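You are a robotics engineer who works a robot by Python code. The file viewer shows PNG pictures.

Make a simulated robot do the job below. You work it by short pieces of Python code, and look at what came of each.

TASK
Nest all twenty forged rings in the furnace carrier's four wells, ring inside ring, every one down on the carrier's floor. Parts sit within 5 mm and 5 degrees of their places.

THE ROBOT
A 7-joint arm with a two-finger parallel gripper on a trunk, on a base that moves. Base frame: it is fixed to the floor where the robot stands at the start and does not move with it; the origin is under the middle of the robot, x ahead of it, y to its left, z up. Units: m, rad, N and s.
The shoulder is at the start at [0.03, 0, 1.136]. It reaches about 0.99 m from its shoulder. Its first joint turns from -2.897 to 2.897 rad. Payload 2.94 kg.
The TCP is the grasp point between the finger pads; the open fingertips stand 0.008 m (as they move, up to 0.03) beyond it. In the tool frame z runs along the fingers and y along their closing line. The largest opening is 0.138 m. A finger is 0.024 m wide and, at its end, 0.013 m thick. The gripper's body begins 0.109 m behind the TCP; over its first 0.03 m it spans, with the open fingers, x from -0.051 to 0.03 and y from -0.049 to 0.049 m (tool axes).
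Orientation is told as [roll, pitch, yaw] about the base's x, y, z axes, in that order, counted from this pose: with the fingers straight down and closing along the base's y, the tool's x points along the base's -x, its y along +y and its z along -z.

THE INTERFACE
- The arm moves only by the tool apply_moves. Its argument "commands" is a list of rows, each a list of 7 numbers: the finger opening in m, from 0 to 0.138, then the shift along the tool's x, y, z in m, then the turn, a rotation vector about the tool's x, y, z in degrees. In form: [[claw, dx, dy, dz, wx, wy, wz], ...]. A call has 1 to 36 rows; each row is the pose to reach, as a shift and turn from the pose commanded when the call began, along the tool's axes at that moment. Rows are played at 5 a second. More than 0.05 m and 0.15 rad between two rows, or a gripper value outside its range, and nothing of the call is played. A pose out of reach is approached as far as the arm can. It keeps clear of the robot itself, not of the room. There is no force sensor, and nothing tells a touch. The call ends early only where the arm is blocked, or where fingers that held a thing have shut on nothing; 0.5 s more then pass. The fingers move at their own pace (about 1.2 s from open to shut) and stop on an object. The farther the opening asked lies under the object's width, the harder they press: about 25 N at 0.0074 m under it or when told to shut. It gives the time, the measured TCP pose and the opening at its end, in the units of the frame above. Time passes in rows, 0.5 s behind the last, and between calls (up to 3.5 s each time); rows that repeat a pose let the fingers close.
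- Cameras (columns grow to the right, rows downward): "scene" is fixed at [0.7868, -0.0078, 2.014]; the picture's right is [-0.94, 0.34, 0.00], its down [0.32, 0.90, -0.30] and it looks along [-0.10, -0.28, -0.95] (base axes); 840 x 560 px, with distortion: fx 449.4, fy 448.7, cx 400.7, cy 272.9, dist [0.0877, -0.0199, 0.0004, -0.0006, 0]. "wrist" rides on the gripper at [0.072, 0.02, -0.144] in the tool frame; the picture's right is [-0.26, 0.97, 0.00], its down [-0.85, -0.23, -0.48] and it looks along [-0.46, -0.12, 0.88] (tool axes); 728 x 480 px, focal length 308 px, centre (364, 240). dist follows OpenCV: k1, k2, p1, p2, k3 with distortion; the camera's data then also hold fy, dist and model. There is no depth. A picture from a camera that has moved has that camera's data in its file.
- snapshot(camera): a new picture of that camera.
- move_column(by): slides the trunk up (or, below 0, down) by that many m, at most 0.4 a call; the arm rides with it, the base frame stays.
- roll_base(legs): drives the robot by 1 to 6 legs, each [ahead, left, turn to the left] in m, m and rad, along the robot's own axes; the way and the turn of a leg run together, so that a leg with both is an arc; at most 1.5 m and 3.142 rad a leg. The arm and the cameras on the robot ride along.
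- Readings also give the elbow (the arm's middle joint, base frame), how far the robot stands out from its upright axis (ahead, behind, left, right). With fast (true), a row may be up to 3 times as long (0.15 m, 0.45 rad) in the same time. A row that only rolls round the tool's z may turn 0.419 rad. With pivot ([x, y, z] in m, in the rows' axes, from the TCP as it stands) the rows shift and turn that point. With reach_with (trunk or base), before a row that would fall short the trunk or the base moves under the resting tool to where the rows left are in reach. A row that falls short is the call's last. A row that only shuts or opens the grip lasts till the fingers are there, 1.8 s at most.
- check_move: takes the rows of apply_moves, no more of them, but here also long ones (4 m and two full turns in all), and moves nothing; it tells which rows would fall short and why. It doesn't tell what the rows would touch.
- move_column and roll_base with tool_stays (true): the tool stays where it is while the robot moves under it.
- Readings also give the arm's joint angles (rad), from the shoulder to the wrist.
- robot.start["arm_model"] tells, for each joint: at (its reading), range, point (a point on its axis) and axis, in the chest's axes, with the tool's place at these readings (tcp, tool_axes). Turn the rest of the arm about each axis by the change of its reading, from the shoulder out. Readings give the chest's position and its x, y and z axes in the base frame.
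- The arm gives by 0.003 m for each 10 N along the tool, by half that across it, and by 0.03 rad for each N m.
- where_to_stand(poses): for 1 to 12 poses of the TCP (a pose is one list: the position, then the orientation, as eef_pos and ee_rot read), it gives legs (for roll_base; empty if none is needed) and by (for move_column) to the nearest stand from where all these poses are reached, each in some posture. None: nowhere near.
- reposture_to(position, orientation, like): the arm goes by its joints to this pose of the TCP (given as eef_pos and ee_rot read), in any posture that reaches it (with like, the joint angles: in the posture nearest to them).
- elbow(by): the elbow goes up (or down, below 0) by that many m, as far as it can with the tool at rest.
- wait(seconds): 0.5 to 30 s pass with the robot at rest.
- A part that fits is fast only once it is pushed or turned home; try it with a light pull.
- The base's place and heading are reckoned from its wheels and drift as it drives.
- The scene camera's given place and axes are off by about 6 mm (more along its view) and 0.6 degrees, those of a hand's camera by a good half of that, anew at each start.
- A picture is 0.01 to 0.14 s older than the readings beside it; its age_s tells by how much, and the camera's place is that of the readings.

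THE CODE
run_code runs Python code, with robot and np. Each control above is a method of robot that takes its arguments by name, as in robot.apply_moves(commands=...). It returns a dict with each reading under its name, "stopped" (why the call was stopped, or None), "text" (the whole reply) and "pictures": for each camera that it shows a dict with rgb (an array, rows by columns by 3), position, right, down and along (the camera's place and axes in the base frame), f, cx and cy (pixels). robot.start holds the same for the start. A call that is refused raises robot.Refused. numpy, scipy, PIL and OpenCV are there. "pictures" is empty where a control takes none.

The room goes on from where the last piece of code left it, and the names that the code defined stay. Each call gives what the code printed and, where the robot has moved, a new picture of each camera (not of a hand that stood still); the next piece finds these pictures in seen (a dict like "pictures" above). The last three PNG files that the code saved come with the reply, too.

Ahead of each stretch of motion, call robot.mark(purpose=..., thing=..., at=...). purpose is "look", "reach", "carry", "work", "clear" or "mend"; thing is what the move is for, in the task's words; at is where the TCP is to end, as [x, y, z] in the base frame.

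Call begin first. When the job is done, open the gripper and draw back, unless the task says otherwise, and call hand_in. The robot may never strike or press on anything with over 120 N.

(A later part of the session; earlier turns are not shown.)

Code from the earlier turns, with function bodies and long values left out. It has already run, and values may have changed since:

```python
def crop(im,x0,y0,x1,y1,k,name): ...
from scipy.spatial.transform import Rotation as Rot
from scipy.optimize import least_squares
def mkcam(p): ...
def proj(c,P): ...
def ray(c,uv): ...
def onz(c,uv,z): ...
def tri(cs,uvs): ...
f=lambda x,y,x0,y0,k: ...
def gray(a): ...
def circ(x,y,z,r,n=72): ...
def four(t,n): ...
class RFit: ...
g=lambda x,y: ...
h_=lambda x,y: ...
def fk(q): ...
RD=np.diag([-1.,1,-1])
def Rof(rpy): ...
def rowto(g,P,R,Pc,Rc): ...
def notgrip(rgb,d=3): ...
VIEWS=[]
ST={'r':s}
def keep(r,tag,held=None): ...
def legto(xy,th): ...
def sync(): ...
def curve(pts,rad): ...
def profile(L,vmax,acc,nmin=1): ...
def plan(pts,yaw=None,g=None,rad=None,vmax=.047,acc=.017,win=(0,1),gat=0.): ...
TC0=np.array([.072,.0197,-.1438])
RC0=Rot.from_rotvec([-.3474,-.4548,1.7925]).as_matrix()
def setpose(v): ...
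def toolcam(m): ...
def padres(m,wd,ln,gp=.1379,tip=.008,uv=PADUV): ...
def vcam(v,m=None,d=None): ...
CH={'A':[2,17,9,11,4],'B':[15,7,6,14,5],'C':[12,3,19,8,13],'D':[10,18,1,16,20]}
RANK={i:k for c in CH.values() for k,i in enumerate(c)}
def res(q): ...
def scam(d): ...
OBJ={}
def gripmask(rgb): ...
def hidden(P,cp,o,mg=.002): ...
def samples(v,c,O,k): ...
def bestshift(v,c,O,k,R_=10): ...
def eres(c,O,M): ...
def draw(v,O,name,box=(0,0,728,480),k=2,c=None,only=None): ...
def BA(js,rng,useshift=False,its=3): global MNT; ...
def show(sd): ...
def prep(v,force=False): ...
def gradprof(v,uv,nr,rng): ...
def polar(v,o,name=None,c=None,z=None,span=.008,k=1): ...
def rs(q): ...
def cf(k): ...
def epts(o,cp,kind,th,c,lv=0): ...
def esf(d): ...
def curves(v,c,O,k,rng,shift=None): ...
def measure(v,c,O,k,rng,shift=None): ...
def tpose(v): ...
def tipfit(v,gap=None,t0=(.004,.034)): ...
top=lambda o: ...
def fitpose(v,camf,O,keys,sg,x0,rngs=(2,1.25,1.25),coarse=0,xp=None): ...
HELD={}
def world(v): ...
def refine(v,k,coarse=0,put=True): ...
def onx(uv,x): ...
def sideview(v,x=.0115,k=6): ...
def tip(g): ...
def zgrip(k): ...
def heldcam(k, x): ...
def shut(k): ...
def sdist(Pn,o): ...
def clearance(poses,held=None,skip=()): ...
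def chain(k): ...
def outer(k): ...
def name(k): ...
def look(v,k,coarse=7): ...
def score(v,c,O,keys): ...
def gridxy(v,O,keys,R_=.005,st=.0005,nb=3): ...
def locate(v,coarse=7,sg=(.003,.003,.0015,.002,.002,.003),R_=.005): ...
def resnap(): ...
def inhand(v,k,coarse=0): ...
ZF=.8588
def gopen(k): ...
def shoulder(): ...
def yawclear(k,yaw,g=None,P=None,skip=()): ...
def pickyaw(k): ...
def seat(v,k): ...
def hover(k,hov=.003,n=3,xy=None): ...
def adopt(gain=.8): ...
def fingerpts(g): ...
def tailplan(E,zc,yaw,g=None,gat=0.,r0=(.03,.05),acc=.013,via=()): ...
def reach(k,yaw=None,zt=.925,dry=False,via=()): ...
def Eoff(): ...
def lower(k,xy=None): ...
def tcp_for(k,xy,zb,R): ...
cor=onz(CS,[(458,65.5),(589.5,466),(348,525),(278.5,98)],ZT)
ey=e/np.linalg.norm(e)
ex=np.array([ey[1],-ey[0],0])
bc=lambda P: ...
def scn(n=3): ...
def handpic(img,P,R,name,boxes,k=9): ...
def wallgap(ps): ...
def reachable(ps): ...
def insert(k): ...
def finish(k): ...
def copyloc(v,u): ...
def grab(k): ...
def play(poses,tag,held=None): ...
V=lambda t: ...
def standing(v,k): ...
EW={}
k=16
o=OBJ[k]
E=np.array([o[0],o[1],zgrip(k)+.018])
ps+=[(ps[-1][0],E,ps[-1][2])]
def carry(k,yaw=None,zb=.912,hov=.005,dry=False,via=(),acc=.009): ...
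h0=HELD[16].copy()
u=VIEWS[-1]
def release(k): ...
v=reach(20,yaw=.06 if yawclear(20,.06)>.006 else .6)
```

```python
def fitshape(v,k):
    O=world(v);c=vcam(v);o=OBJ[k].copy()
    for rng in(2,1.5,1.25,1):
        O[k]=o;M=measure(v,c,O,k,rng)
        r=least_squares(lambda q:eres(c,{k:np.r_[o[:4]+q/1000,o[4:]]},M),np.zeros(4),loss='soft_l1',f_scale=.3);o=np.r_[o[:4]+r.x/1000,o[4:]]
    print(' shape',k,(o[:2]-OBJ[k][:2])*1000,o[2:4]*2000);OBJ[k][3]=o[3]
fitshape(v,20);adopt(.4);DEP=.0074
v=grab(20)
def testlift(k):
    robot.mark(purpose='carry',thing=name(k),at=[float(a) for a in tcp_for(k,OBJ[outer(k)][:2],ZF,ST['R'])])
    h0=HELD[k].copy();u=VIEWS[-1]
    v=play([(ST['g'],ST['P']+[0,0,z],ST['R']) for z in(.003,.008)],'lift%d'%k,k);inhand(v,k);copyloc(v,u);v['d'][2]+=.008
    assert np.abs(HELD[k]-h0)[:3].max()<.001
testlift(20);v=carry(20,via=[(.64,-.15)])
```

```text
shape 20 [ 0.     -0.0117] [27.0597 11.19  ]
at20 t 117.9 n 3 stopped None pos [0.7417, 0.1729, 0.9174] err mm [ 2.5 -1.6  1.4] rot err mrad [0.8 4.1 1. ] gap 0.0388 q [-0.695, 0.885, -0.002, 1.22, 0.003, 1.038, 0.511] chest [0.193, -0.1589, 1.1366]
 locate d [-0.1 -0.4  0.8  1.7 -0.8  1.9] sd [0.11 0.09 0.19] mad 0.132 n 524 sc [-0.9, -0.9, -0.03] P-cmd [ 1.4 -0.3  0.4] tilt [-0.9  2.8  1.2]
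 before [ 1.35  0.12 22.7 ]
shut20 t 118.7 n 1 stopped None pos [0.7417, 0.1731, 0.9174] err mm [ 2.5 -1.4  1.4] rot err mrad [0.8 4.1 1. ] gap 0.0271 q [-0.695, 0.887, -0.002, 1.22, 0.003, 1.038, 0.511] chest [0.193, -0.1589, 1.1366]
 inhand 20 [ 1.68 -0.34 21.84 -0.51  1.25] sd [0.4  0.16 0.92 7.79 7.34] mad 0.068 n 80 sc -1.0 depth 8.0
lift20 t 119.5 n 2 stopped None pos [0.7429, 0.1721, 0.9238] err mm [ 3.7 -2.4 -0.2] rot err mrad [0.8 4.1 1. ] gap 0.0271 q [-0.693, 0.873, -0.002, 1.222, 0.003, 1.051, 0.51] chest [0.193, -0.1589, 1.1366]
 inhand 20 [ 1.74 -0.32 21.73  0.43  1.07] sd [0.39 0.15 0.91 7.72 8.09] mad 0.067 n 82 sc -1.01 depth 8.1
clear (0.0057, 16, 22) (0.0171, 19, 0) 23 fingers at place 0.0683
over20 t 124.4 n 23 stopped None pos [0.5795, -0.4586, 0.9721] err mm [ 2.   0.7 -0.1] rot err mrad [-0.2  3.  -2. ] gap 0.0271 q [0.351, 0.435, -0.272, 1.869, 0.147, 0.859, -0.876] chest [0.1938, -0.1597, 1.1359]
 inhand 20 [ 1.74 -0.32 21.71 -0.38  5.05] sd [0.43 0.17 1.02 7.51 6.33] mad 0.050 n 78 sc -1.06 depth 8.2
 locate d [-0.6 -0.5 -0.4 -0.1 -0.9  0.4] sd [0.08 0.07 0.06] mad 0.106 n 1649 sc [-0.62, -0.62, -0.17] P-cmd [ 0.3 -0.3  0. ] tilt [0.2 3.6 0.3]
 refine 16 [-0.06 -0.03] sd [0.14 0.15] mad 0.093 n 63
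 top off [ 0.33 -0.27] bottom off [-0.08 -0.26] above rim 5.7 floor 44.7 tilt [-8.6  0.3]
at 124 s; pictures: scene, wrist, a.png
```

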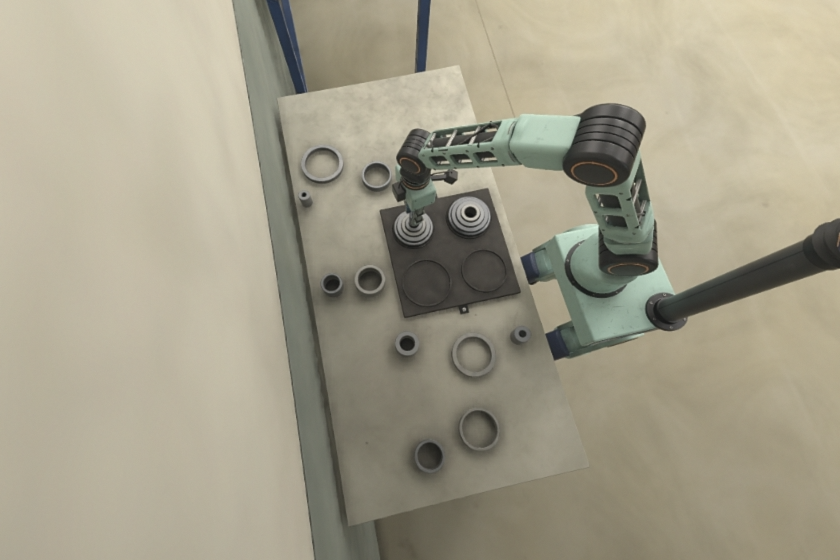

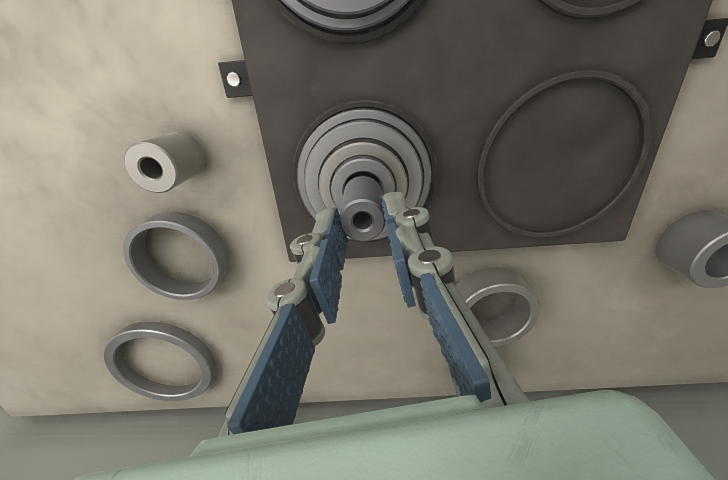

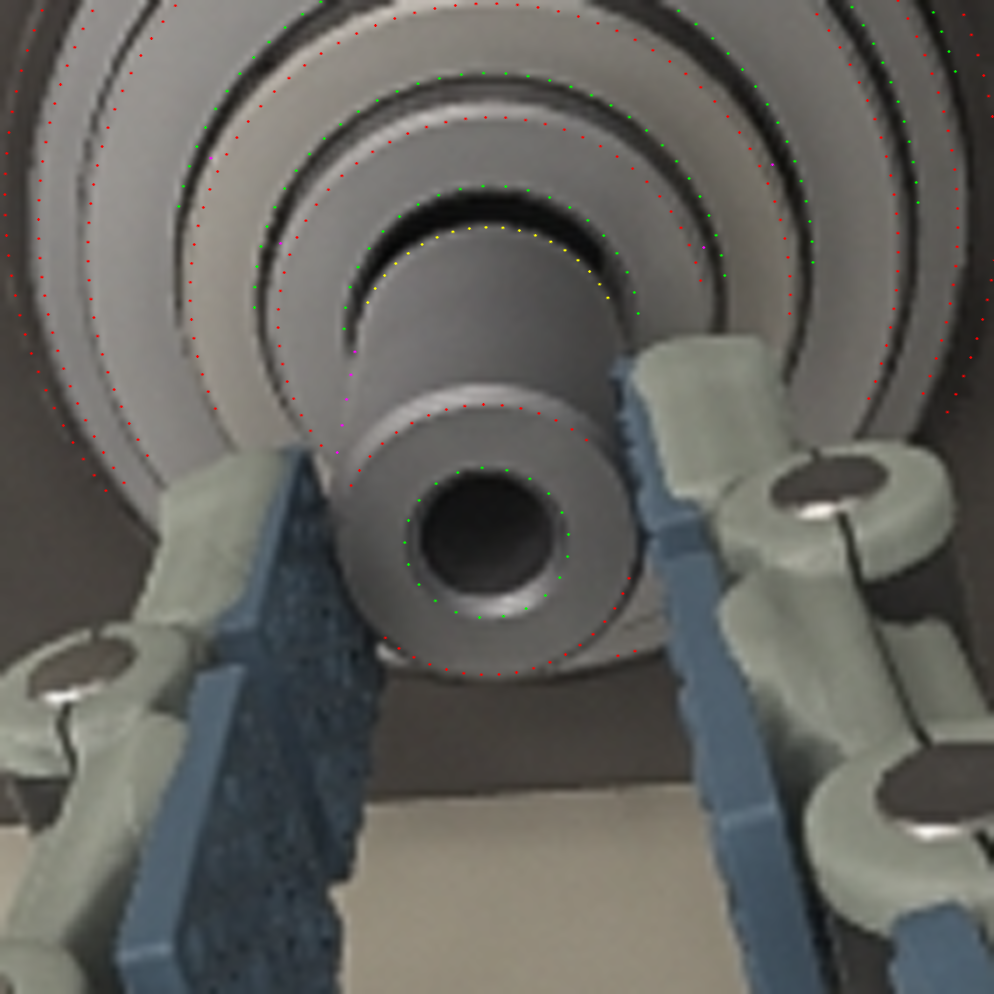

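```python
v=insert(20);v=release(20)
def beststand(ks,ws,x0):
    best=None
    for a in np.arange(-.22,-.115,.0025):
        for b in np.arange(x0-.2,x0+.2,.0025):
            d={k:np.linalg.norm(bc(OBJ[k])-[a,b]) for k in ks+ws};m=min(min(.708-x,x-.268) for x in d.values())
            if best is None or m>best[0]: best=(m,a,b,{k:round(float(x),3) for k,x in d.items()})
    return best
print(bc(shoulder()));print(beststand(CH['C'],['wC'],.65));print(beststand(CH['A'],['wA'],.5));print({k:bc(OBJ[k]) for k in(5,'wB',2,17)})
```

```text
hov20 t 125.5 n 4 stopped None pos [0.5799, -0.4581, 0.9619] err mm [2.  1.2 0.4] rot err mrad [ 0.8  4.1 -0. ] gap 0.0271 q [0.354, 0.452, -0.267, 1.878, 0.154, 0.834, -0.88] chest [0.1937, -0.1597, 1.1359]
 inhand 20 [ 1.65 -0.34 21.97  5.65  1.08] sd [0.41 0.16 0.95 8.63 7.6 ] mad 0.034 n 78 sc -0.96 depth 7.9
 locate d [-1.  -1.1 -1.5 -0.3  0.8  0.3] sd [0.07 0.07 0.06] mad 0.099 n 1656 sc [-0.66, -0.66, -0.08] P-cmd [0.3 0.5 0.6] tilt [0.5 3.7 0.9]
 refine 16 [-0.06  0.03] sd [0.13 0.15] mad 0.086 n 61
 top off [0.8  0.43] bottom off [0.59 0.18] above rim -4.7 floor 34.3 tilt [-4.5 -5.2]
down20 t 126.8 n 5 stopped None pos [0.5797, -0.4576, 0.93] err mm [ 1.7  1.2 -0.1] rot err mrad [ 1.8  4.1 -0. ] gap 0.0271 q [0.367, 0.506, -0.251, 1.902, 0.173, 0.757, -0.895] chest [0.1938, -0.1596, 1.1359]
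 inhand 20 [ 1.79 -0.3  21.68 -9.06  7.41] sd [ 0.44  0.17  1.03 11.04  8.04] mad 0.058 n 77 sc -0.83 depth 8.2
 locate d [-0.7 -1.   0.3 -1.3 -1.3  0.5] sd [0.04 0.05 0.04] mad 0.106 n 1691 sc [-0.72, -0.72, -0.24] P-cmd [-0.4  0.3  1. ] tilt [0.  3.7 0.5]
 refine 16 [-0.02  0.1 ] sd [0.1  0.18] mad 0.067 n 58
 top off [0.04 0.72] bottom off [-0.51  1.12] above rim -35.4 floor 3.6 tilt [-11.6   8.6]
open20 t 127.5 n 2 stopped None pos [0.5798, -0.4576, 0.9304] err mm [1.8 1.2 0.3] rot err mrad [ 1.9  2.1 -0. ] gap 0.0356 q [0.368, 0.506, -0.251, 1.902, 0.173, 0.757, -0.897] chest [0.1936, -0.1595, 1.1359]
 locate d [-0.8 -1.  -0.7 -1.6 -1.9  0.6] sd [0.04 0.05 0.04] mad 0.108 n 1739 sc [-0.7, -0.7, -0.22] P-cmd [-0.4  0.4  0.4] tilt [-0.   2.   0.6]
 refine 16 [0.03 0.15] sd [0.09 0.14] mad 0.079 n 77
 SEAT 20 dz 0.54 (sd 1.43) tilt mrad [6.2 4.6] off outer [-0.14  0.51] off well [-1.32 -0.25] mad 0.066 n 73
[-0.12   0.764]
(np.float64(0.01618842883339977), np.float64(-0.17499999999999996), np.float64(0.6625000000000002), {12: 0.435, 3: 0.607, 19: 0.691, 8: 0.692, 13: 0.32, 'wC': 0.284})
(np.float64(0.056898433422250205), np.float64(-0.11749999999999991), np.float64(0.5150000000000001), {2: 0.651, 17: 0.65, 9: 0.547, 11: 0.569, 4: 0.388, 'wA': 0.419})
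{5: array([0.544, 0.363]), 'wB': array([0.108, 0.516]), 2: array([0.479, 0.254]), 17: array([0.234, 1.062])}
at 128 s; pictures: scene, wrist, a.png, b.png
```

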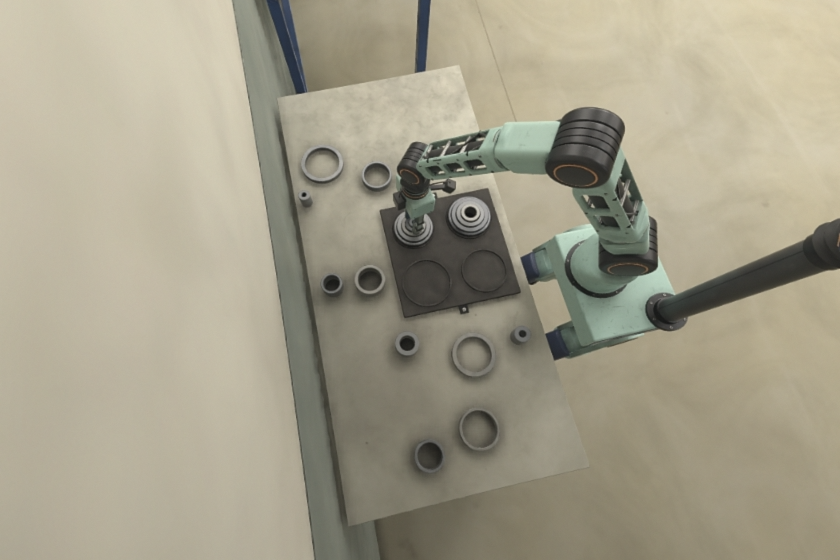

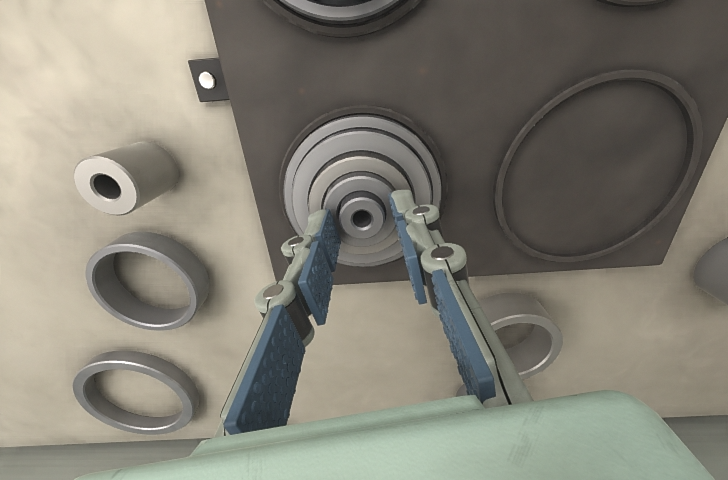

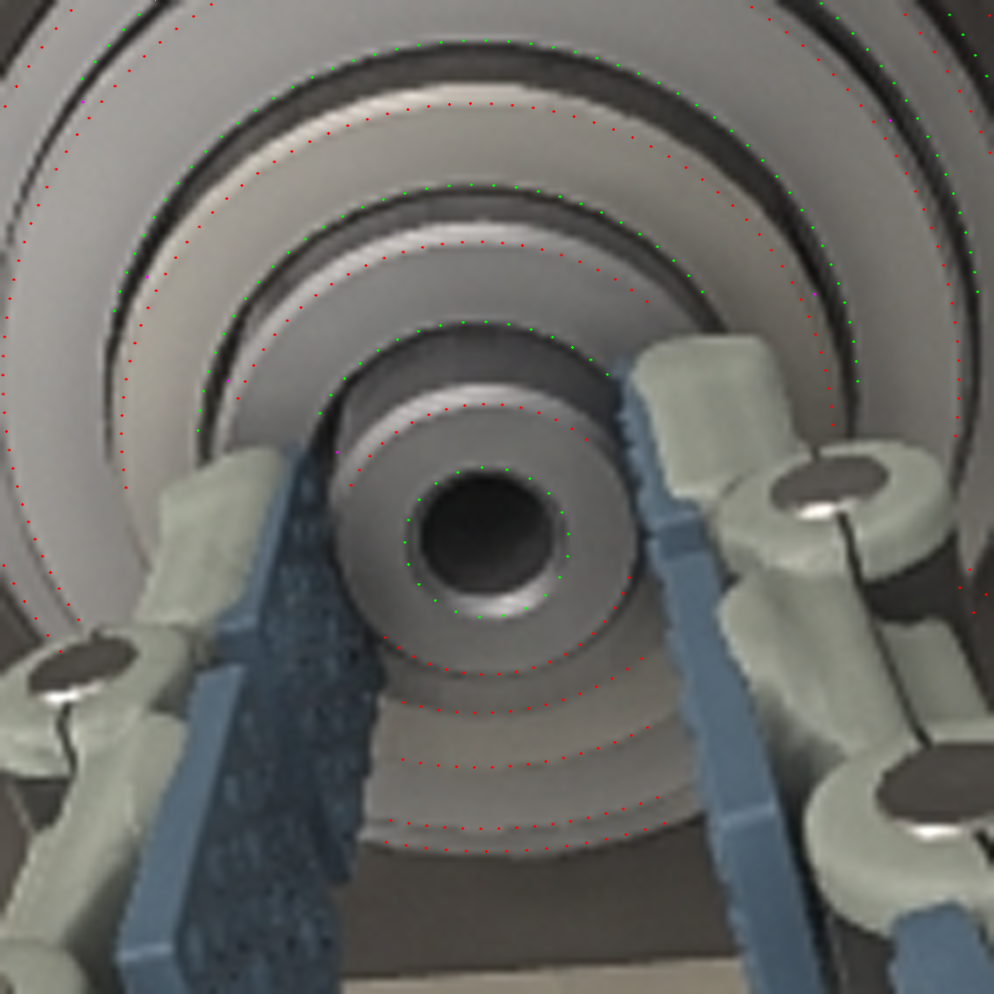

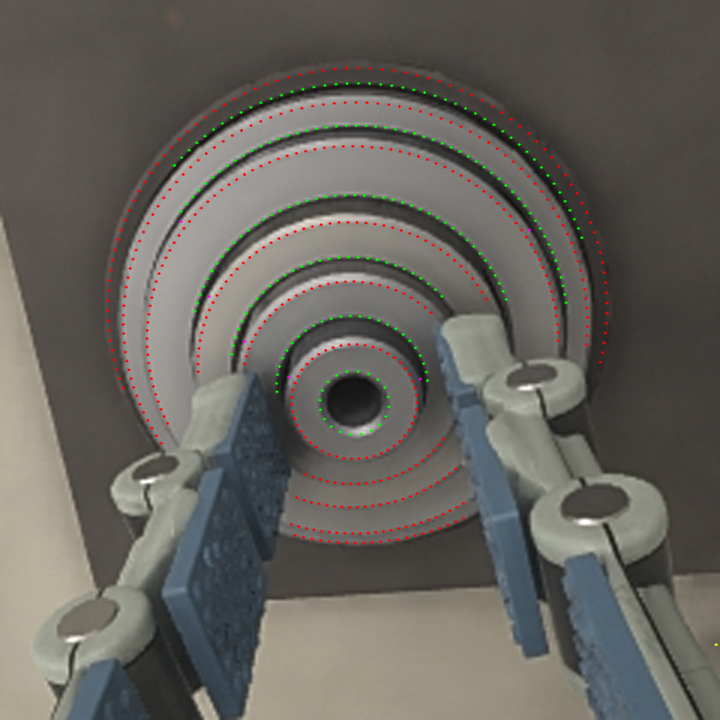

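```python
ODO=np.zeros(3)   # map = Rz(yaw)*odometry + shift
def setpose(v):
    o=v.setdefault('odo',ODO.copy());Z=Rot.from_euler('z',o[2]).as_matrix()
    Rs=v['cam']['R']@RC0.T;Ps=v['cam']['p']-Rs@TC0;v['Rs']=Z@Rs;v['Ps']=Z@Ps+[o[0],o[1],0]
def shoulder():
    r=ST['r'];return Rot.from_euler('z',ODO[2]).apply(np.array(r['chest position'])+.03*np.array(r['chest axes'][0]))+[ODO[0],ODO[1],0]
def walk(a,b):
    global ODO,EW
    d=cor[0]+a*ex+b*ey-shoulder();h=ST['r']['robot x, y, heading'][2]+ODO[2];d=Rot.from_euler('z',-h).apply(d)
    r=robot.roll_base(legs=[[float(d[0]),float(d[1]),0]],tool_stays=True);print(r['text'])
    v=keep(r,'walk');v['Pc']=ST['P'].copy();v['Rc']=ST['R'].copy();EW={}
    P,R=locate(v,sg=(.01,.01,.002,.003,.003,.015),R_=.012)
    dy=v['d'][5]-.001;Z=Rot.from_euler('z',dy);t=P-Z.apply(v['Ps']-[ODO[0],ODO[1],0]);ODO=np.array([t[0],t[1],ODO[2]+dy])
    print('odo',ODO,'shoulder',bc(shoulder()));draw(v,world(v),'a.png');return v
ST['R']=Rot.from_rotvec([0,.003,0]).as_matrix()@ST['R'];DEP=.0068
robot.mark(purpose='reach',thing=name(12),at=[float(OBJ[12][0]),float(OBJ[12][1]),float(zgrip(12))])
E=np.r_[ST['P'][:2]*.6+OBJ[12][:2]*.4,.968]
ps=plan([[*ST['P'][:2],.968],E],g=gopen(12),rad=[(.02,.05)],acc=.013,gat=.3);print(clearance(ps));reachable(ps)
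v=play(ps,'via');locate(v)
v=walk(-.175,.661)
```

```text
(0.0011, 16, 0)
via t 129.6 n 8 stopped None pos [0.5707, -0.3083, 0.9682] err mm [ 2.5 -0.8  0.2] rot err mrad [-4.1  1.8 -4. ] gap 0.1235 q [0.077, 0.237, -0.216, 2.175, 0.07, 0.735, -0.518] chest [0.1937, -0.1596, 1.1359]
 locate d [-0.6 -0.5 -0.2 -2.1  2.1  0.6] sd [0.06 0.08 0.05] mad 0.120 n 2210 sc [-0.68, -0.68, -0.02] P-cmd [ 0.2 -0.2  0.9] tilt [-4.3  2.1 -2.2]
time_s: 132.6
eef_pos: [0.5709, -0.3085, 0.9685]
ee_rot: [-0.002, 0.001, 0.054]
finger_gap: 0.1235
joint angles: [-0.119, 0.328, -0.136, 2.035, 0.058, 0.784, -0.23]
elbow: [0.3051, -0.2654, 1.4637]
trunk travel left (down, up): [-0.356, 0.098]
robot x, y, heading: [0.13, -0.2529, -0.123]
stands out: [0.501, 0.283, 0.283, 0.283]
chest position: [0.1275, -0.2533, 1.1354]
chest axes: [[0.9923, -0.1242, 0.0], [0.1242, 0.9923, -0.0001], [0.0, 0.0001, 1.0]]
 locate d [-1.5 -0.7 -1.2 -0.2  0.3 -1.1] sd [0.06 0.08 0.05] mad 0.110 n 2192 sc [-0.66, -0.66, -0.6] P-cmd [ 0.9 -1.9  1.1] tilt [-2.5  3.3 -4.9]
odo [-0.0008  0.0005 -0.0021] shoulder [-0.175  0.663]
at 133 s; pictures: scene, wrist, a.png
```

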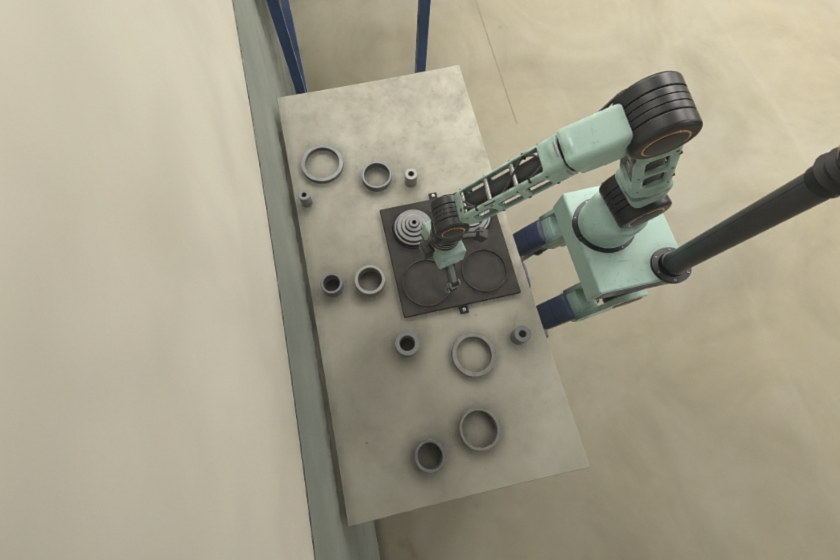

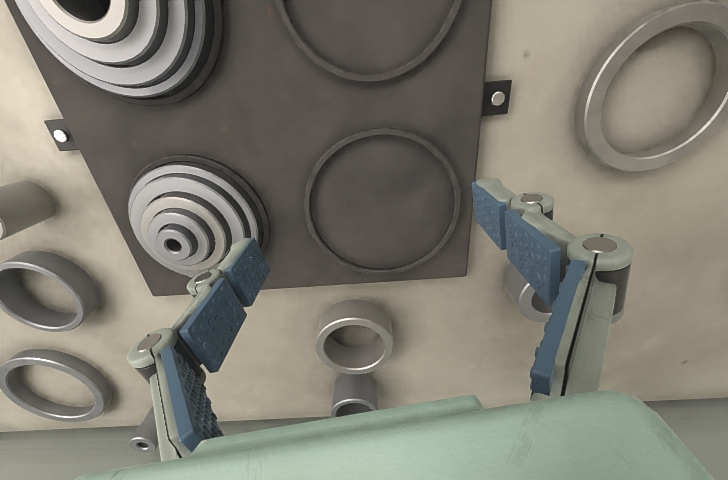

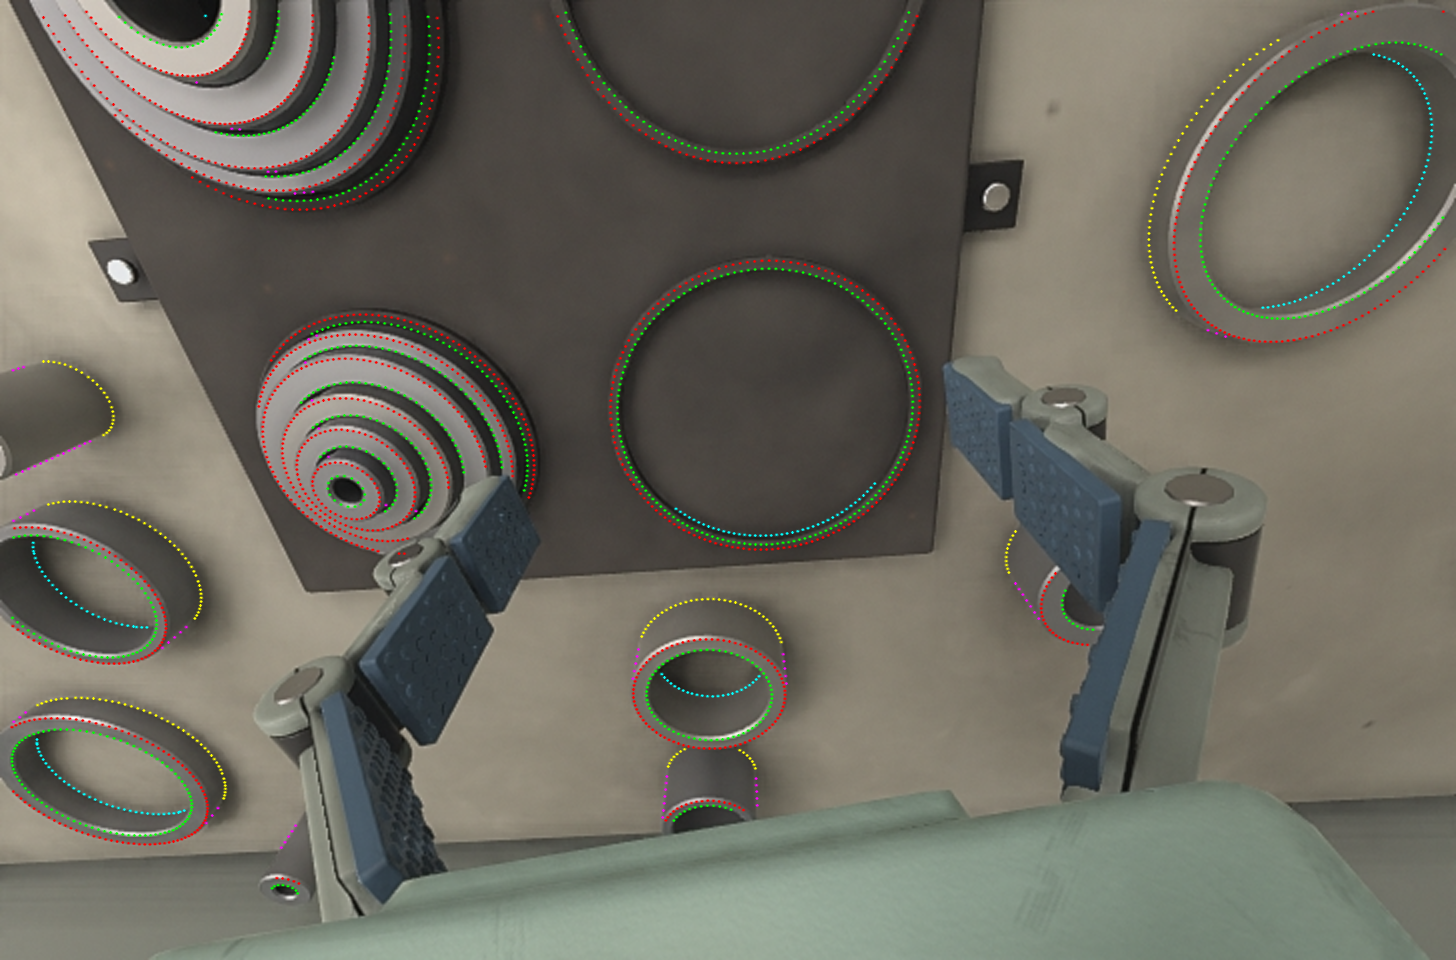

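```python
def adoptR(gain):
    R=tpose(VIEWS[-1])[1];ST['R']=Rot.from_rotvec(Rot.from_matrix(R@ST['R'].T).as_rotvec()*gain).as_matrix()@ST['R'];ST['yaw']=Rot.from_matrix(ST['R']@RD).as_euler('xyz')[2]
def reach_on(k,yaw):
    o=OBJ[k];E=np.array([o[0],o[1],zgrip(k)+.016])
    ps=plan([[*E[:2],ST['P'][2]-.012],E+[0,0,.004]],yaw=yaw,g=gopen(k),rad=[(.08,.04)],acc=.013,win=(0,.8));ps+=[(ps[-1][0],E+[0,0,z],ps[-1][2]) for z in(.0012,0)]
    cl=clearance(ps);print(cl,yawclear(k,yaw));assert cl[0]>.005;reachable(ps)
    v=play(ps,'pre%d'%k);locate(v);refine(v,k);return v
adopt(.8);adoptR(np.array([.4,.6,.8]))
reach_on(12,.06);DEP=.0062;grab(12);DEP=.0068;v=carry(12)
```

```text
(0.0127, 12, 11) 0.053891600218552625
pre12 t 135.1 n 12 stopped None pos [0.5566, -0.0802, 0.8897] err mm [ 3.   0.4 -0.4] rot err mrad [-2.1  0.9 -6. ] gap 0.1233 q [-0.55, 0.524, -0.01, 2.012, 0.007, 0.609, 0.356] chest [0.1274, -0.2535, 1.1354]
 locate d [-0.   0.1  0.4  0.6  0.9  2.2] sd [0.04 0.05 0.04] mad 0.106 n 1226 sc [-0.78, -0.78, -0.05] P-cmd [-0.1 -0.5 -0.5] tilt [-2.   2.8 -4.8]
 refine 12 [-0.09 -0.01] sd [0.05 0.05] mad 0.094 n 375
at12 t 136.0 n 3 stopped None pos [0.556, -0.0792, 0.8741] err mm [2.6 1.1 0.2] rot err mrad [-2.2  2.9 -6. ] gap 0.1233 q [-0.552, 0.56, -0.01, 2.012, 0.007, 0.572, 0.358] chest [0.1275, -0.2534, 1.1354]
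 locate d [ 0.2 -0.3 -0.1 -0.1 -0.6  4. ] sd [0.04 0.05 0.04] mad 0.107 n 1059 sc [-0.76, -0.76] P-cmd [0.1 0.5 0.5] tilt [-2.1  2.4 -4.2]
 before [ 0.1  -0.76 12.62]
shut12 t 136.8 n 1 stopped None pos [0.556, -0.0794, 0.8744] err mm [2.6 0.9 0.5] rot err mrad [-4.2  2.8 -6. ] gap 0.1115 q [-0.553, 0.56, -0.01, 2.011, 0.005, 0.574, 0.36] chest [0.1274, -0.2536, 1.1354]
 inhand 12 [ 0.04 -0.31 11.89 -1.15 -1.35] sd [0.06 0.07 0.17 3.58 3.68] mad 0.067 n 358 sc -0.91 depth 7.3
clear (0.0058, 'wC', 13) (0.0284, 'wB', 13) 14 fingers at place 0.0219
over12 t 140.1 n 14 stopped None pos [0.4412, -0.2791, 0.8983] err mm [ 2.2 -0.5  1.1] rot err mrad [-2.1  0.9 -6. ] gap 0.1115 q [-0.161, 0.236, -0.115, 2.503, 0.059, 0.408, -0.187] chest [0.1276, -0.2535, 1.1354]
 inhand 12 [ 0.06 -0.32 11.88 -2.24 -0.11] sd [0.06 0.07 0.17 3.33 3.43] mad 0.097 n 372 sc -1.05 depth 7.3
 locate d [ 0.4 -0.2 -0.1 -1.  -0.8  3.7] sd [0.05 0.05 0.08] mad 0.120 n 1696 sc [-0.79, -0.79, -0.02] P-cmd [ 0.  -0.7  0.5] tilt [-1.9  1.6 -4. ]
 refine wC [-0.08 -0.09] sd [0.07 0.1 ] mad 0.067 n 98
 top off [ 0.05 -0.7 ] bottom off [ 0.03 -0.69] above rim 6.2 floor 12.0 tilt [-1.6  0.3]
at 140 s; pictures: scene, wrist, a.png
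```

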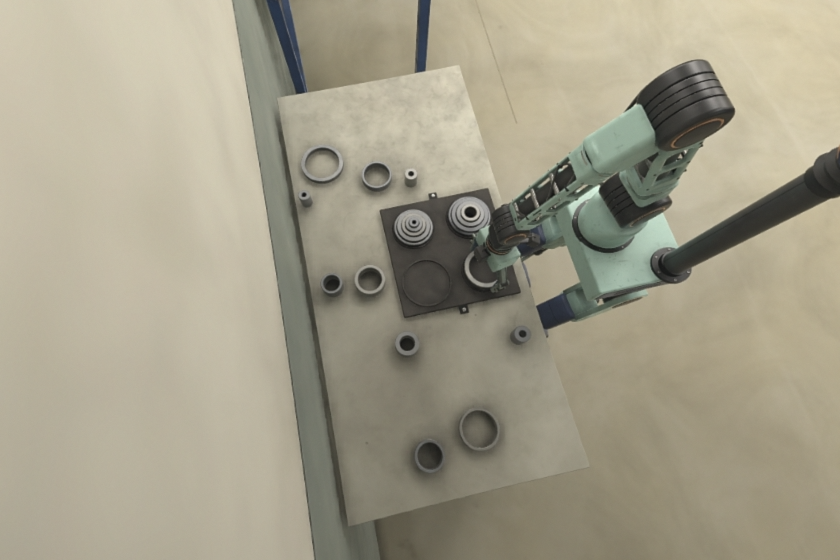

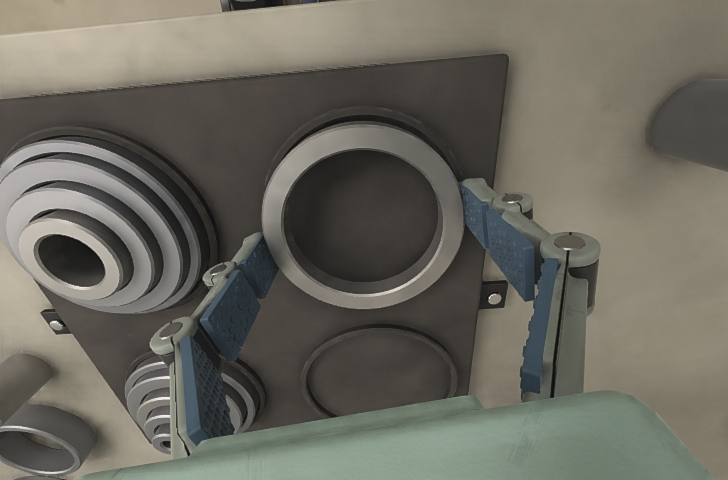

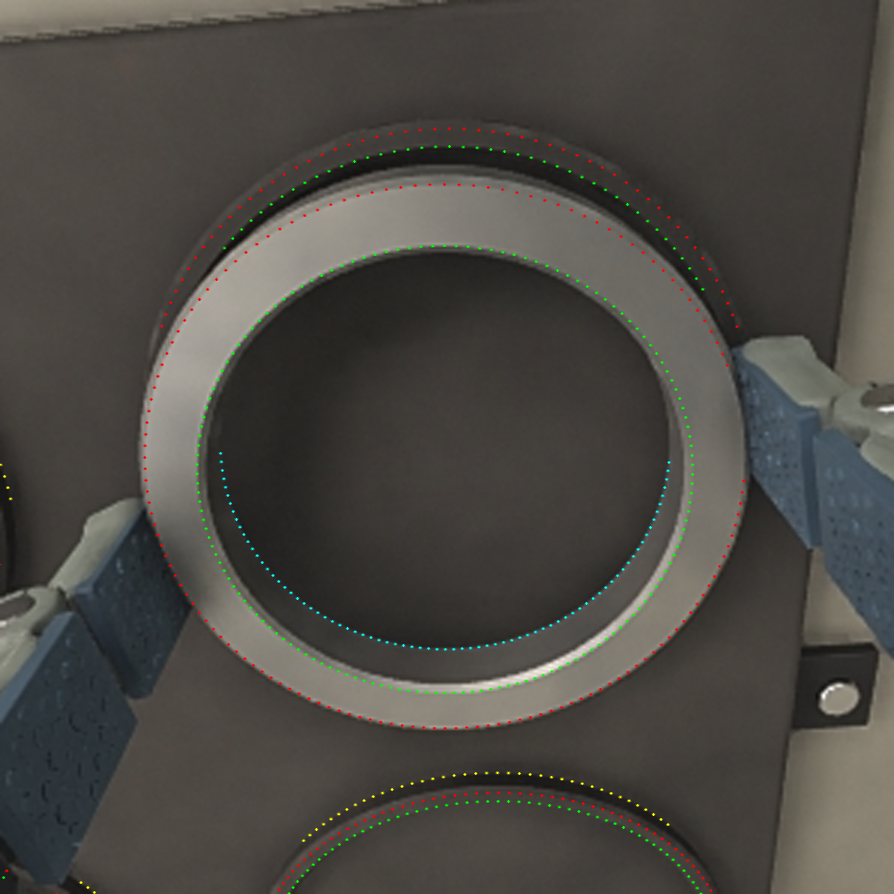

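```python
ST['dm'][5]=.002
v=insert(12);v=release(12)
adoptR(.5);reach(3,zt=.93);grab(3);v=carry(3,zb=.927)
```

```text
hov12 t 141.0 n 4 stopped None pos [0.4418, -0.2767, 0.8883] err mm [2.8 1.9 2.6] rot err mrad [-1.1  0.9 -6. ] gap 0.1115 q [-0.152, 0.269, -0.103, 2.506, 0.075, 0.37, -0.197] chest [0.1275, -0.2535, 1.1354]
 inhand 12 [  0.23  -0.32  11.91  -1.35 -23.47] sd [0.06 0.07 0.17 3.53 3.69] mad 0.098 n 366 sc -1.03 depth 7.3
 locate d [-0.3 -0.4 -1.1 -1.4 -0.8  4.8] sd [0.05 0.05 0.08] mad 0.112 n 1597 sc [-0.81, -0.81, -0.04] P-cmd [-0.1  0.5  1.5] tilt [-0.9  1.2 -4.4]
 refine wC [-0.06 -0.12] sd [0.07 0.09] mad 0.096 n 108
 top off [-0.24  0.61] bottom off [0.09 0.63] above rim -4.4 floor 1.5 tilt [22.2  1.8]
open12 t 141.6 n 1 stopped None pos [0.4426, -0.2768, 0.8861] err mm [3.6 1.8 0.4] rot err mrad [-1.1  0.9 -6. ] gap 0.1205 q [-0.15, 0.272, -0.103, 2.506, 0.077, 0.367, -0.199] chest [0.1274, -0.2534, 1.1354]
 locate d [ 0.5 -1.1 -1.1 -0.2 -3.   3.7] sd [0.04 0.04 0.06] mad 0.114 n 1902 sc [-0.86, -0.86, -0.02] P-cmd [-0.   0.7  0.1] tilt [ 0.4  0.  -3.8]
 refine wC [-0.09 -0.15] sd [0.06 0.08] mad 0.063 n 115
 SEAT 12 dz 0.11 (sd 0.16) tilt mrad [-2.1  0.3] off outer [-0.03  0.72] off well [-0.12  0.56] mad 0.120 n 379
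ring 3 dist 0.607 az -0.71 yaw 0.06 clear 0.0551
clear (0.0042, 12, 0) (0.0111, 3, 15) 16
pre3 t 145.1 n 16 stopped None pos [0.6208, -0.6497, 0.9068] err mm [2.9 0.8 2.4] rot err mrad [-1.1  0.9 -4.1] gap 0.0991 q [0.442, 0.881, -0.232, 1.285, 0.211, 1.0, -0.885] chest [0.1274, -0.2535, 1.1356]
 locate d [ 0.1 -1.2 -1.3  0.2  0.8  3.6] sd [0.05 0.05 0.07] mad 0.125 n 1259 sc [-0.7, -0.34, -0.02] P-cmd [0.8 0.1 1.1] tilt [ 1.   2.3 -1.7]
 refine 3 [-0.04  0.03] sd [0.05 0.05] mad 0.075 n 359
at3 t 146.0 n 3 stopped None pos [0.6194, -0.6502, 0.8883] err mm [1.6 0.  0.1] rot err mrad [-1.1  0.9 -4.1] gap 0.0991 q [0.445, 0.908, -0.225, 1.292, 0.215, 0.967, -0.888] chest [0.1274, -0.2534, 1.1356]
 locate d [ 0.1  0.1  0.1  0.2 -1.   5. ] sd [0.04 0.04 0.07] mad 0.106 n 1057 sc [-0.66, -0.66, -0.06] P-cmd [-0.3 -0.6 -0.7] tilt [ 1.4  2.1 -1.8]
 before [-0.41  0.25 17.71]
shut3 t 146.8 n 1 stopped None pos [0.619, -0.6489, 0.8882] err mm [1.2 1.3 0. ] rot err mrad [ 0.9  2.1 -4.1] gap 0.0869 q [0.445, 0.906, -0.225, 1.295, 0.215, 0.967, -0.888] chest [0.1273, -0.2534, 1.1356]
 inhand 3 [-1.28 -0.33 17.37  3.02 -1.  ] sd [0.08 0.07 0.23 4.1  4.51] mad 0.067 n 368 sc -0.81 depth 8.1
clear (0.0057, 12, 17) (0.0212, 20, 8) 18 fingers at place 0.0354
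over3 t 150.8 n 18 stopped None pos [0.441, -0.2777, 0.9181] err mm [ 3.5  0.3 -1.8] rot err mrad [-1.  -0.1 -2.1] gap 0.0869 q [-0.147, 0.164, -0.099, 2.496, 0.035, 0.485, -0.162] chest [0.1276, -0.2535, 1.1356]
 inhand 3 [-1.22 -0.33 17.37  2.92  1.67] sd [0.07 0.07 0.2  3.9  3.98] mad 0.062 n 381 sc -0.92 depth 8.1
 locate d [-1.1 -0.6 -0.3  0.3 -1.1  5.7] sd [0.04 0.05 0.04] mad 0.126 n 2042 sc [-0.76, -0.76, -0.76] P-cmd [ 0.1 -0.1 -1.3] tilt [ 1.5  1.7 -0.7]
 refine 12 [-0.08 -0.06] sd [0.07 0.1 ] mad 0.097 n 157
 top off [ 0.1  -0.01] bottom off [ 0.02 -0.04] above rim 4.4 floor 19.4 tilt [-3.2 -1.5]
at 151 s; pictures: scene, wrist, b.png, a.png
```

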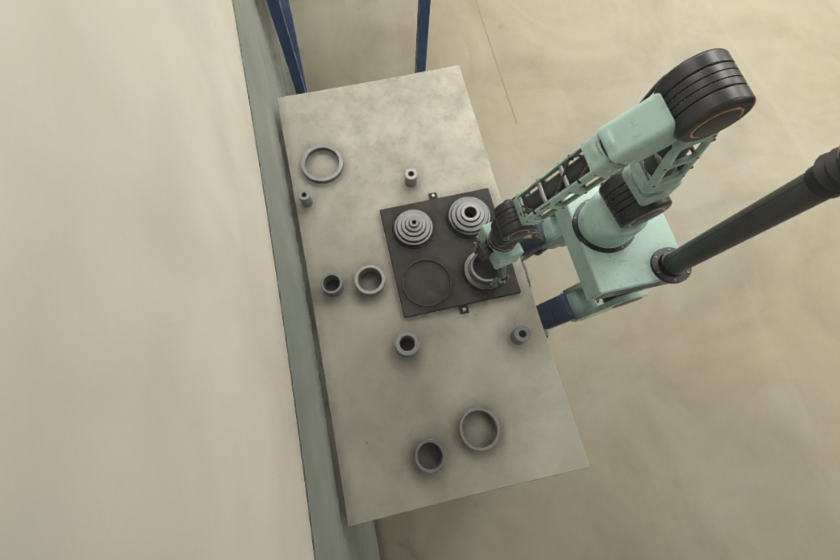

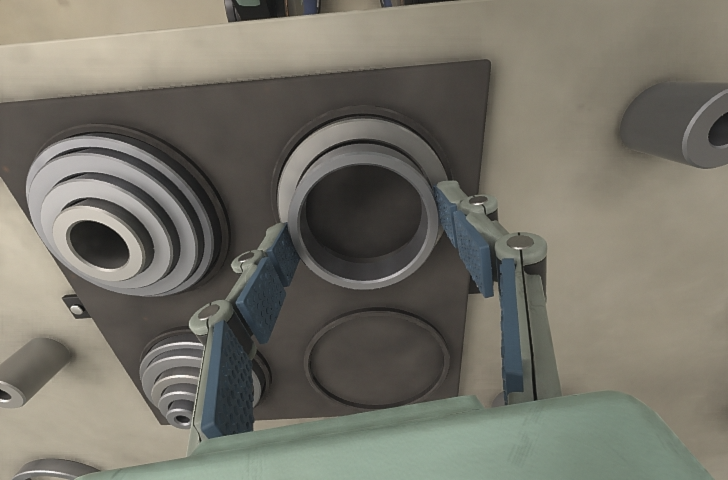

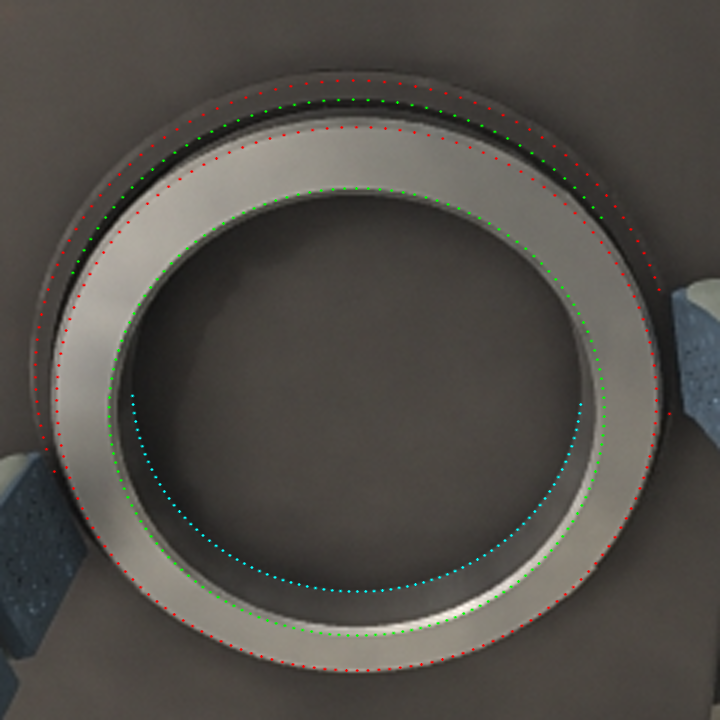

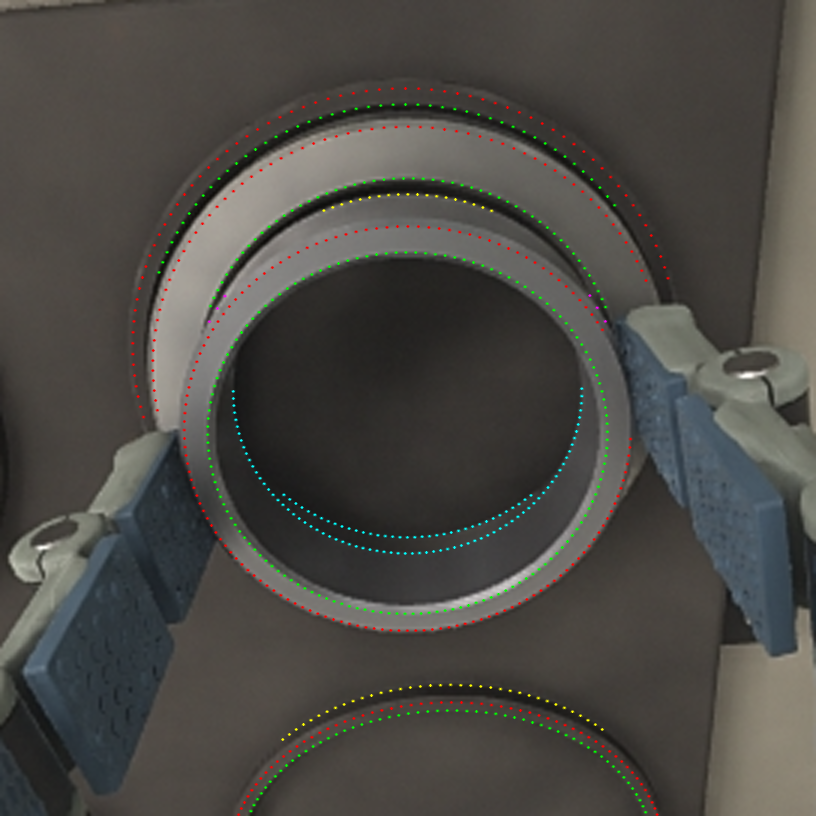

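```python
ST['dm'][5]=.004;DEP=.0065
v=insert(3);v=release(3)
reach(19);grab(19);v=carry(19,zb=.917)
```

```text
hov3 t 151.8 n 4 stopped None pos [0.4409, -0.2773, 0.911] err mm [3.3 0.8 1.8] rot err mrad [-1.1  0.9 -2.1] gap 0.0869 q [-0.145, 0.19, -0.096, 2.501, 0.042, 0.454, -0.166] chest [0.1276, -0.2534, 1.1356]
 inhand 3 [-1.23 -0.34 17.41  2.93  0.47] sd [0.08 0.07 0.21 3.72 3.78] mad 0.060 n 378 sc -0.98 depth 8.0
 locate d [-1.2 -0.7 -1.2  0.8  0.3  4.6] sd [0.04 0.05 0.05] mad 0.129 n 1982 sc [-0.79, -0.79] P-cmd [-0.3  0.7  1.1] tilt [ 1.7  2.3 -1.6]
 refine 12 [-0.03  0.01] sd [0.07 0.1 ] mad 0.268 n 121
 top off [-0.22  0.69] bottom off [-0.28  0.66] above rim -3.9 floor 11.1 tilt [-2.6 -1.3]
down3 t 152.5 n 3 stopped None pos [0.4408, -0.2777, 0.9017] err mm [3.  0.8 0.1] rot err mrad [-0.2  4.  -4.1] gap 0.0869 q [-0.14, 0.218, -0.093, 2.505, 0.049, 0.424, -0.175] chest [0.127, -0.2534, 1.1357]
 inhand 3 [-1.29 -0.35 17.6   3.73 -1.76] sd [0.08 0.07 0.21 3.81 3.93] mad 0.059 n 379 sc -0.88 depth 7.8
 locate d [-0.8 -0.3  0.4  1.  -0.9  4. ] sd [0.04 0.05 0.05] mad 0.123 n 1976 sc [-0.82, -0.82, -0.01] P-cmd [-0.7  0.1  0.7] tilt [ 0.7  2.8 -1.8]
 refine 12 [-0.   -0.03] sd [0.06 0.08] mad 0.159 n 163
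 top off [-0.49 -0.38] bottom off [-0.51 -0.44] above rim -12.1 floor 2.9 tilt [-0.8 -2.9]
open3 t 153.5 n 2 stopped None pos [0.4419, -0.2786, 0.9021] err mm [ 4.1 -0.1  0.5] rot err mrad [-0.2  4.  -4.1] gap 0.0957 q [-0.138, 0.222, -0.093, 2.501, 0.049, 0.422, -0.176] chest [0.1274, -0.2535, 1.1356]
 locate d [-1.3 -0.9 -0.3 -0.7 -0.2  3.4] sd [0.04 0.04 0.07] mad 0.137 n 2270 sc [-0.8, -0.79, -0.2] P-cmd [ 0.5 -0.3 -0.6] tilt [-0.   2.1 -1.9]
 refine 12 [-0.03 -0.04] sd [0.06 0.08] mad 0.185 n 172
 SEAT 3 dz 0.04 (sd 0.22) tilt mrad [-2.8 -0.2] off outer [-0.33 -0.4 ] off well [-0.48  0.13] mad 0.065 n 368
ring 19 dist 0.691 az 0.55 yaw 0.06 clear 0.0794
clear (0.0038, 12, 0) (0.0107, 19, 16) 17
pre19 t 157.3 n 17 stopped None pos [0.7487, 0.1024, 0.9152] err mm [2.1 0.6 0.1] rot err mrad [-0.1  2.  -4.1] gap 0.0836 q [-0.668, 1.173, 0.0, 0.656, 0.002, 1.314, 0.489] chest [0.1273, -0.2535, 1.1356]
 locate d [-1.1  1.3  0.5 -0.6  0.7  4.9] sd [0.09 0.08 0.14] mad 0.095 n 474 sc [-0.85, -0.85, -0.03] P-cmd [-0.8  0.4  0.4] tilt [ 1.1  2.8 -1.7]
 refine 19 [-0.06  0.  ] sd [0.06 0.06] mad 0.081 n 312
at19 t 158.3 n 3 stopped None pos [0.7485, 0.1018, 0.8993] err mm [ 2.  -0.3  0.4] rot err mrad [-0.1  2.  -4.1] gap 0.0836 q [-0.67, 1.19, 0.0, 0.67, 0.002, 1.283, 0.489] chest [0.1274, -0.2535, 1.1356]
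 locate d [-0.5  0.8 -1.5 -0.8  0.8  3.9] sd [0.06 0.06 0.12] mad 0.096 n 480 sc [-0.86, -0.86, -0.86] P-cmd [-0.6  0.  -1.3] tilt [ 0.7  3.  -1.9]
 before [-0.61 -0.36 19.86]
shut19 t 159.0 n 1 stopped None pos [0.7483, 0.1018, 0.8994] err mm [ 1.8 -0.3  0.5] rot err mrad [-1.1  1.9 -2.1] gap 0.0721 q [-0.67, 1.189, 0.0, 0.672, 0.002, 1.283, 0.489] chest [0.1274, -0.2535, 1.1356]
 inhand 19 [-1.02 -0.39 20.27 -0.91 -2.68] sd [0.1  0.07 0.26 4.12 4.37] mad 0.059 n 317 sc -0.91 depth 7.6
clear (0.0057, 3, 18) (0.0488, 17, 5) 19 fingers at place 0.0445
over19 t 163.2 n 19 stopped None pos [0.4404, -0.2792, 0.9369] err mm [ 3.  -0.8 -1.9] rot err mrad [-1.2  2.9 -2.1] gap 0.0715 q [-0.187, 0.108, -0.141, 2.485, 0.028, 0.553, -0.159] chest [0.1276, -0.2535, 1.1356]
 inhand 19 [-0.94 -0.35 20.26 -0.38  2.62] sd [0.09 0.07 0.23 4.9  3.84] mad 0.090 n 322 sc -0.89 depth 7.6
 locate d [-0.2 -0.6 -1.   1.2 -2.4  5.3] sd [0.04 0.06 0.05] mad 0.126 n 2124 sc [-0.74, -0.74, -0.04] P-cmd [-0.4 -0.7 -1.4] tilt [ 0.4  1.5 -0.5]
 refine 3 [-0.05 -0.1 ] sd [0.09 0.11] mad 0.093 n 139
 top off [-0.56 -0.6 ] bottom off [-0.69 -0.58] above rim 4.3 floor 27.3 tilt [-4.1  0.6]
at 163 s; pictures: scene, wrist, b.png, a.png
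```

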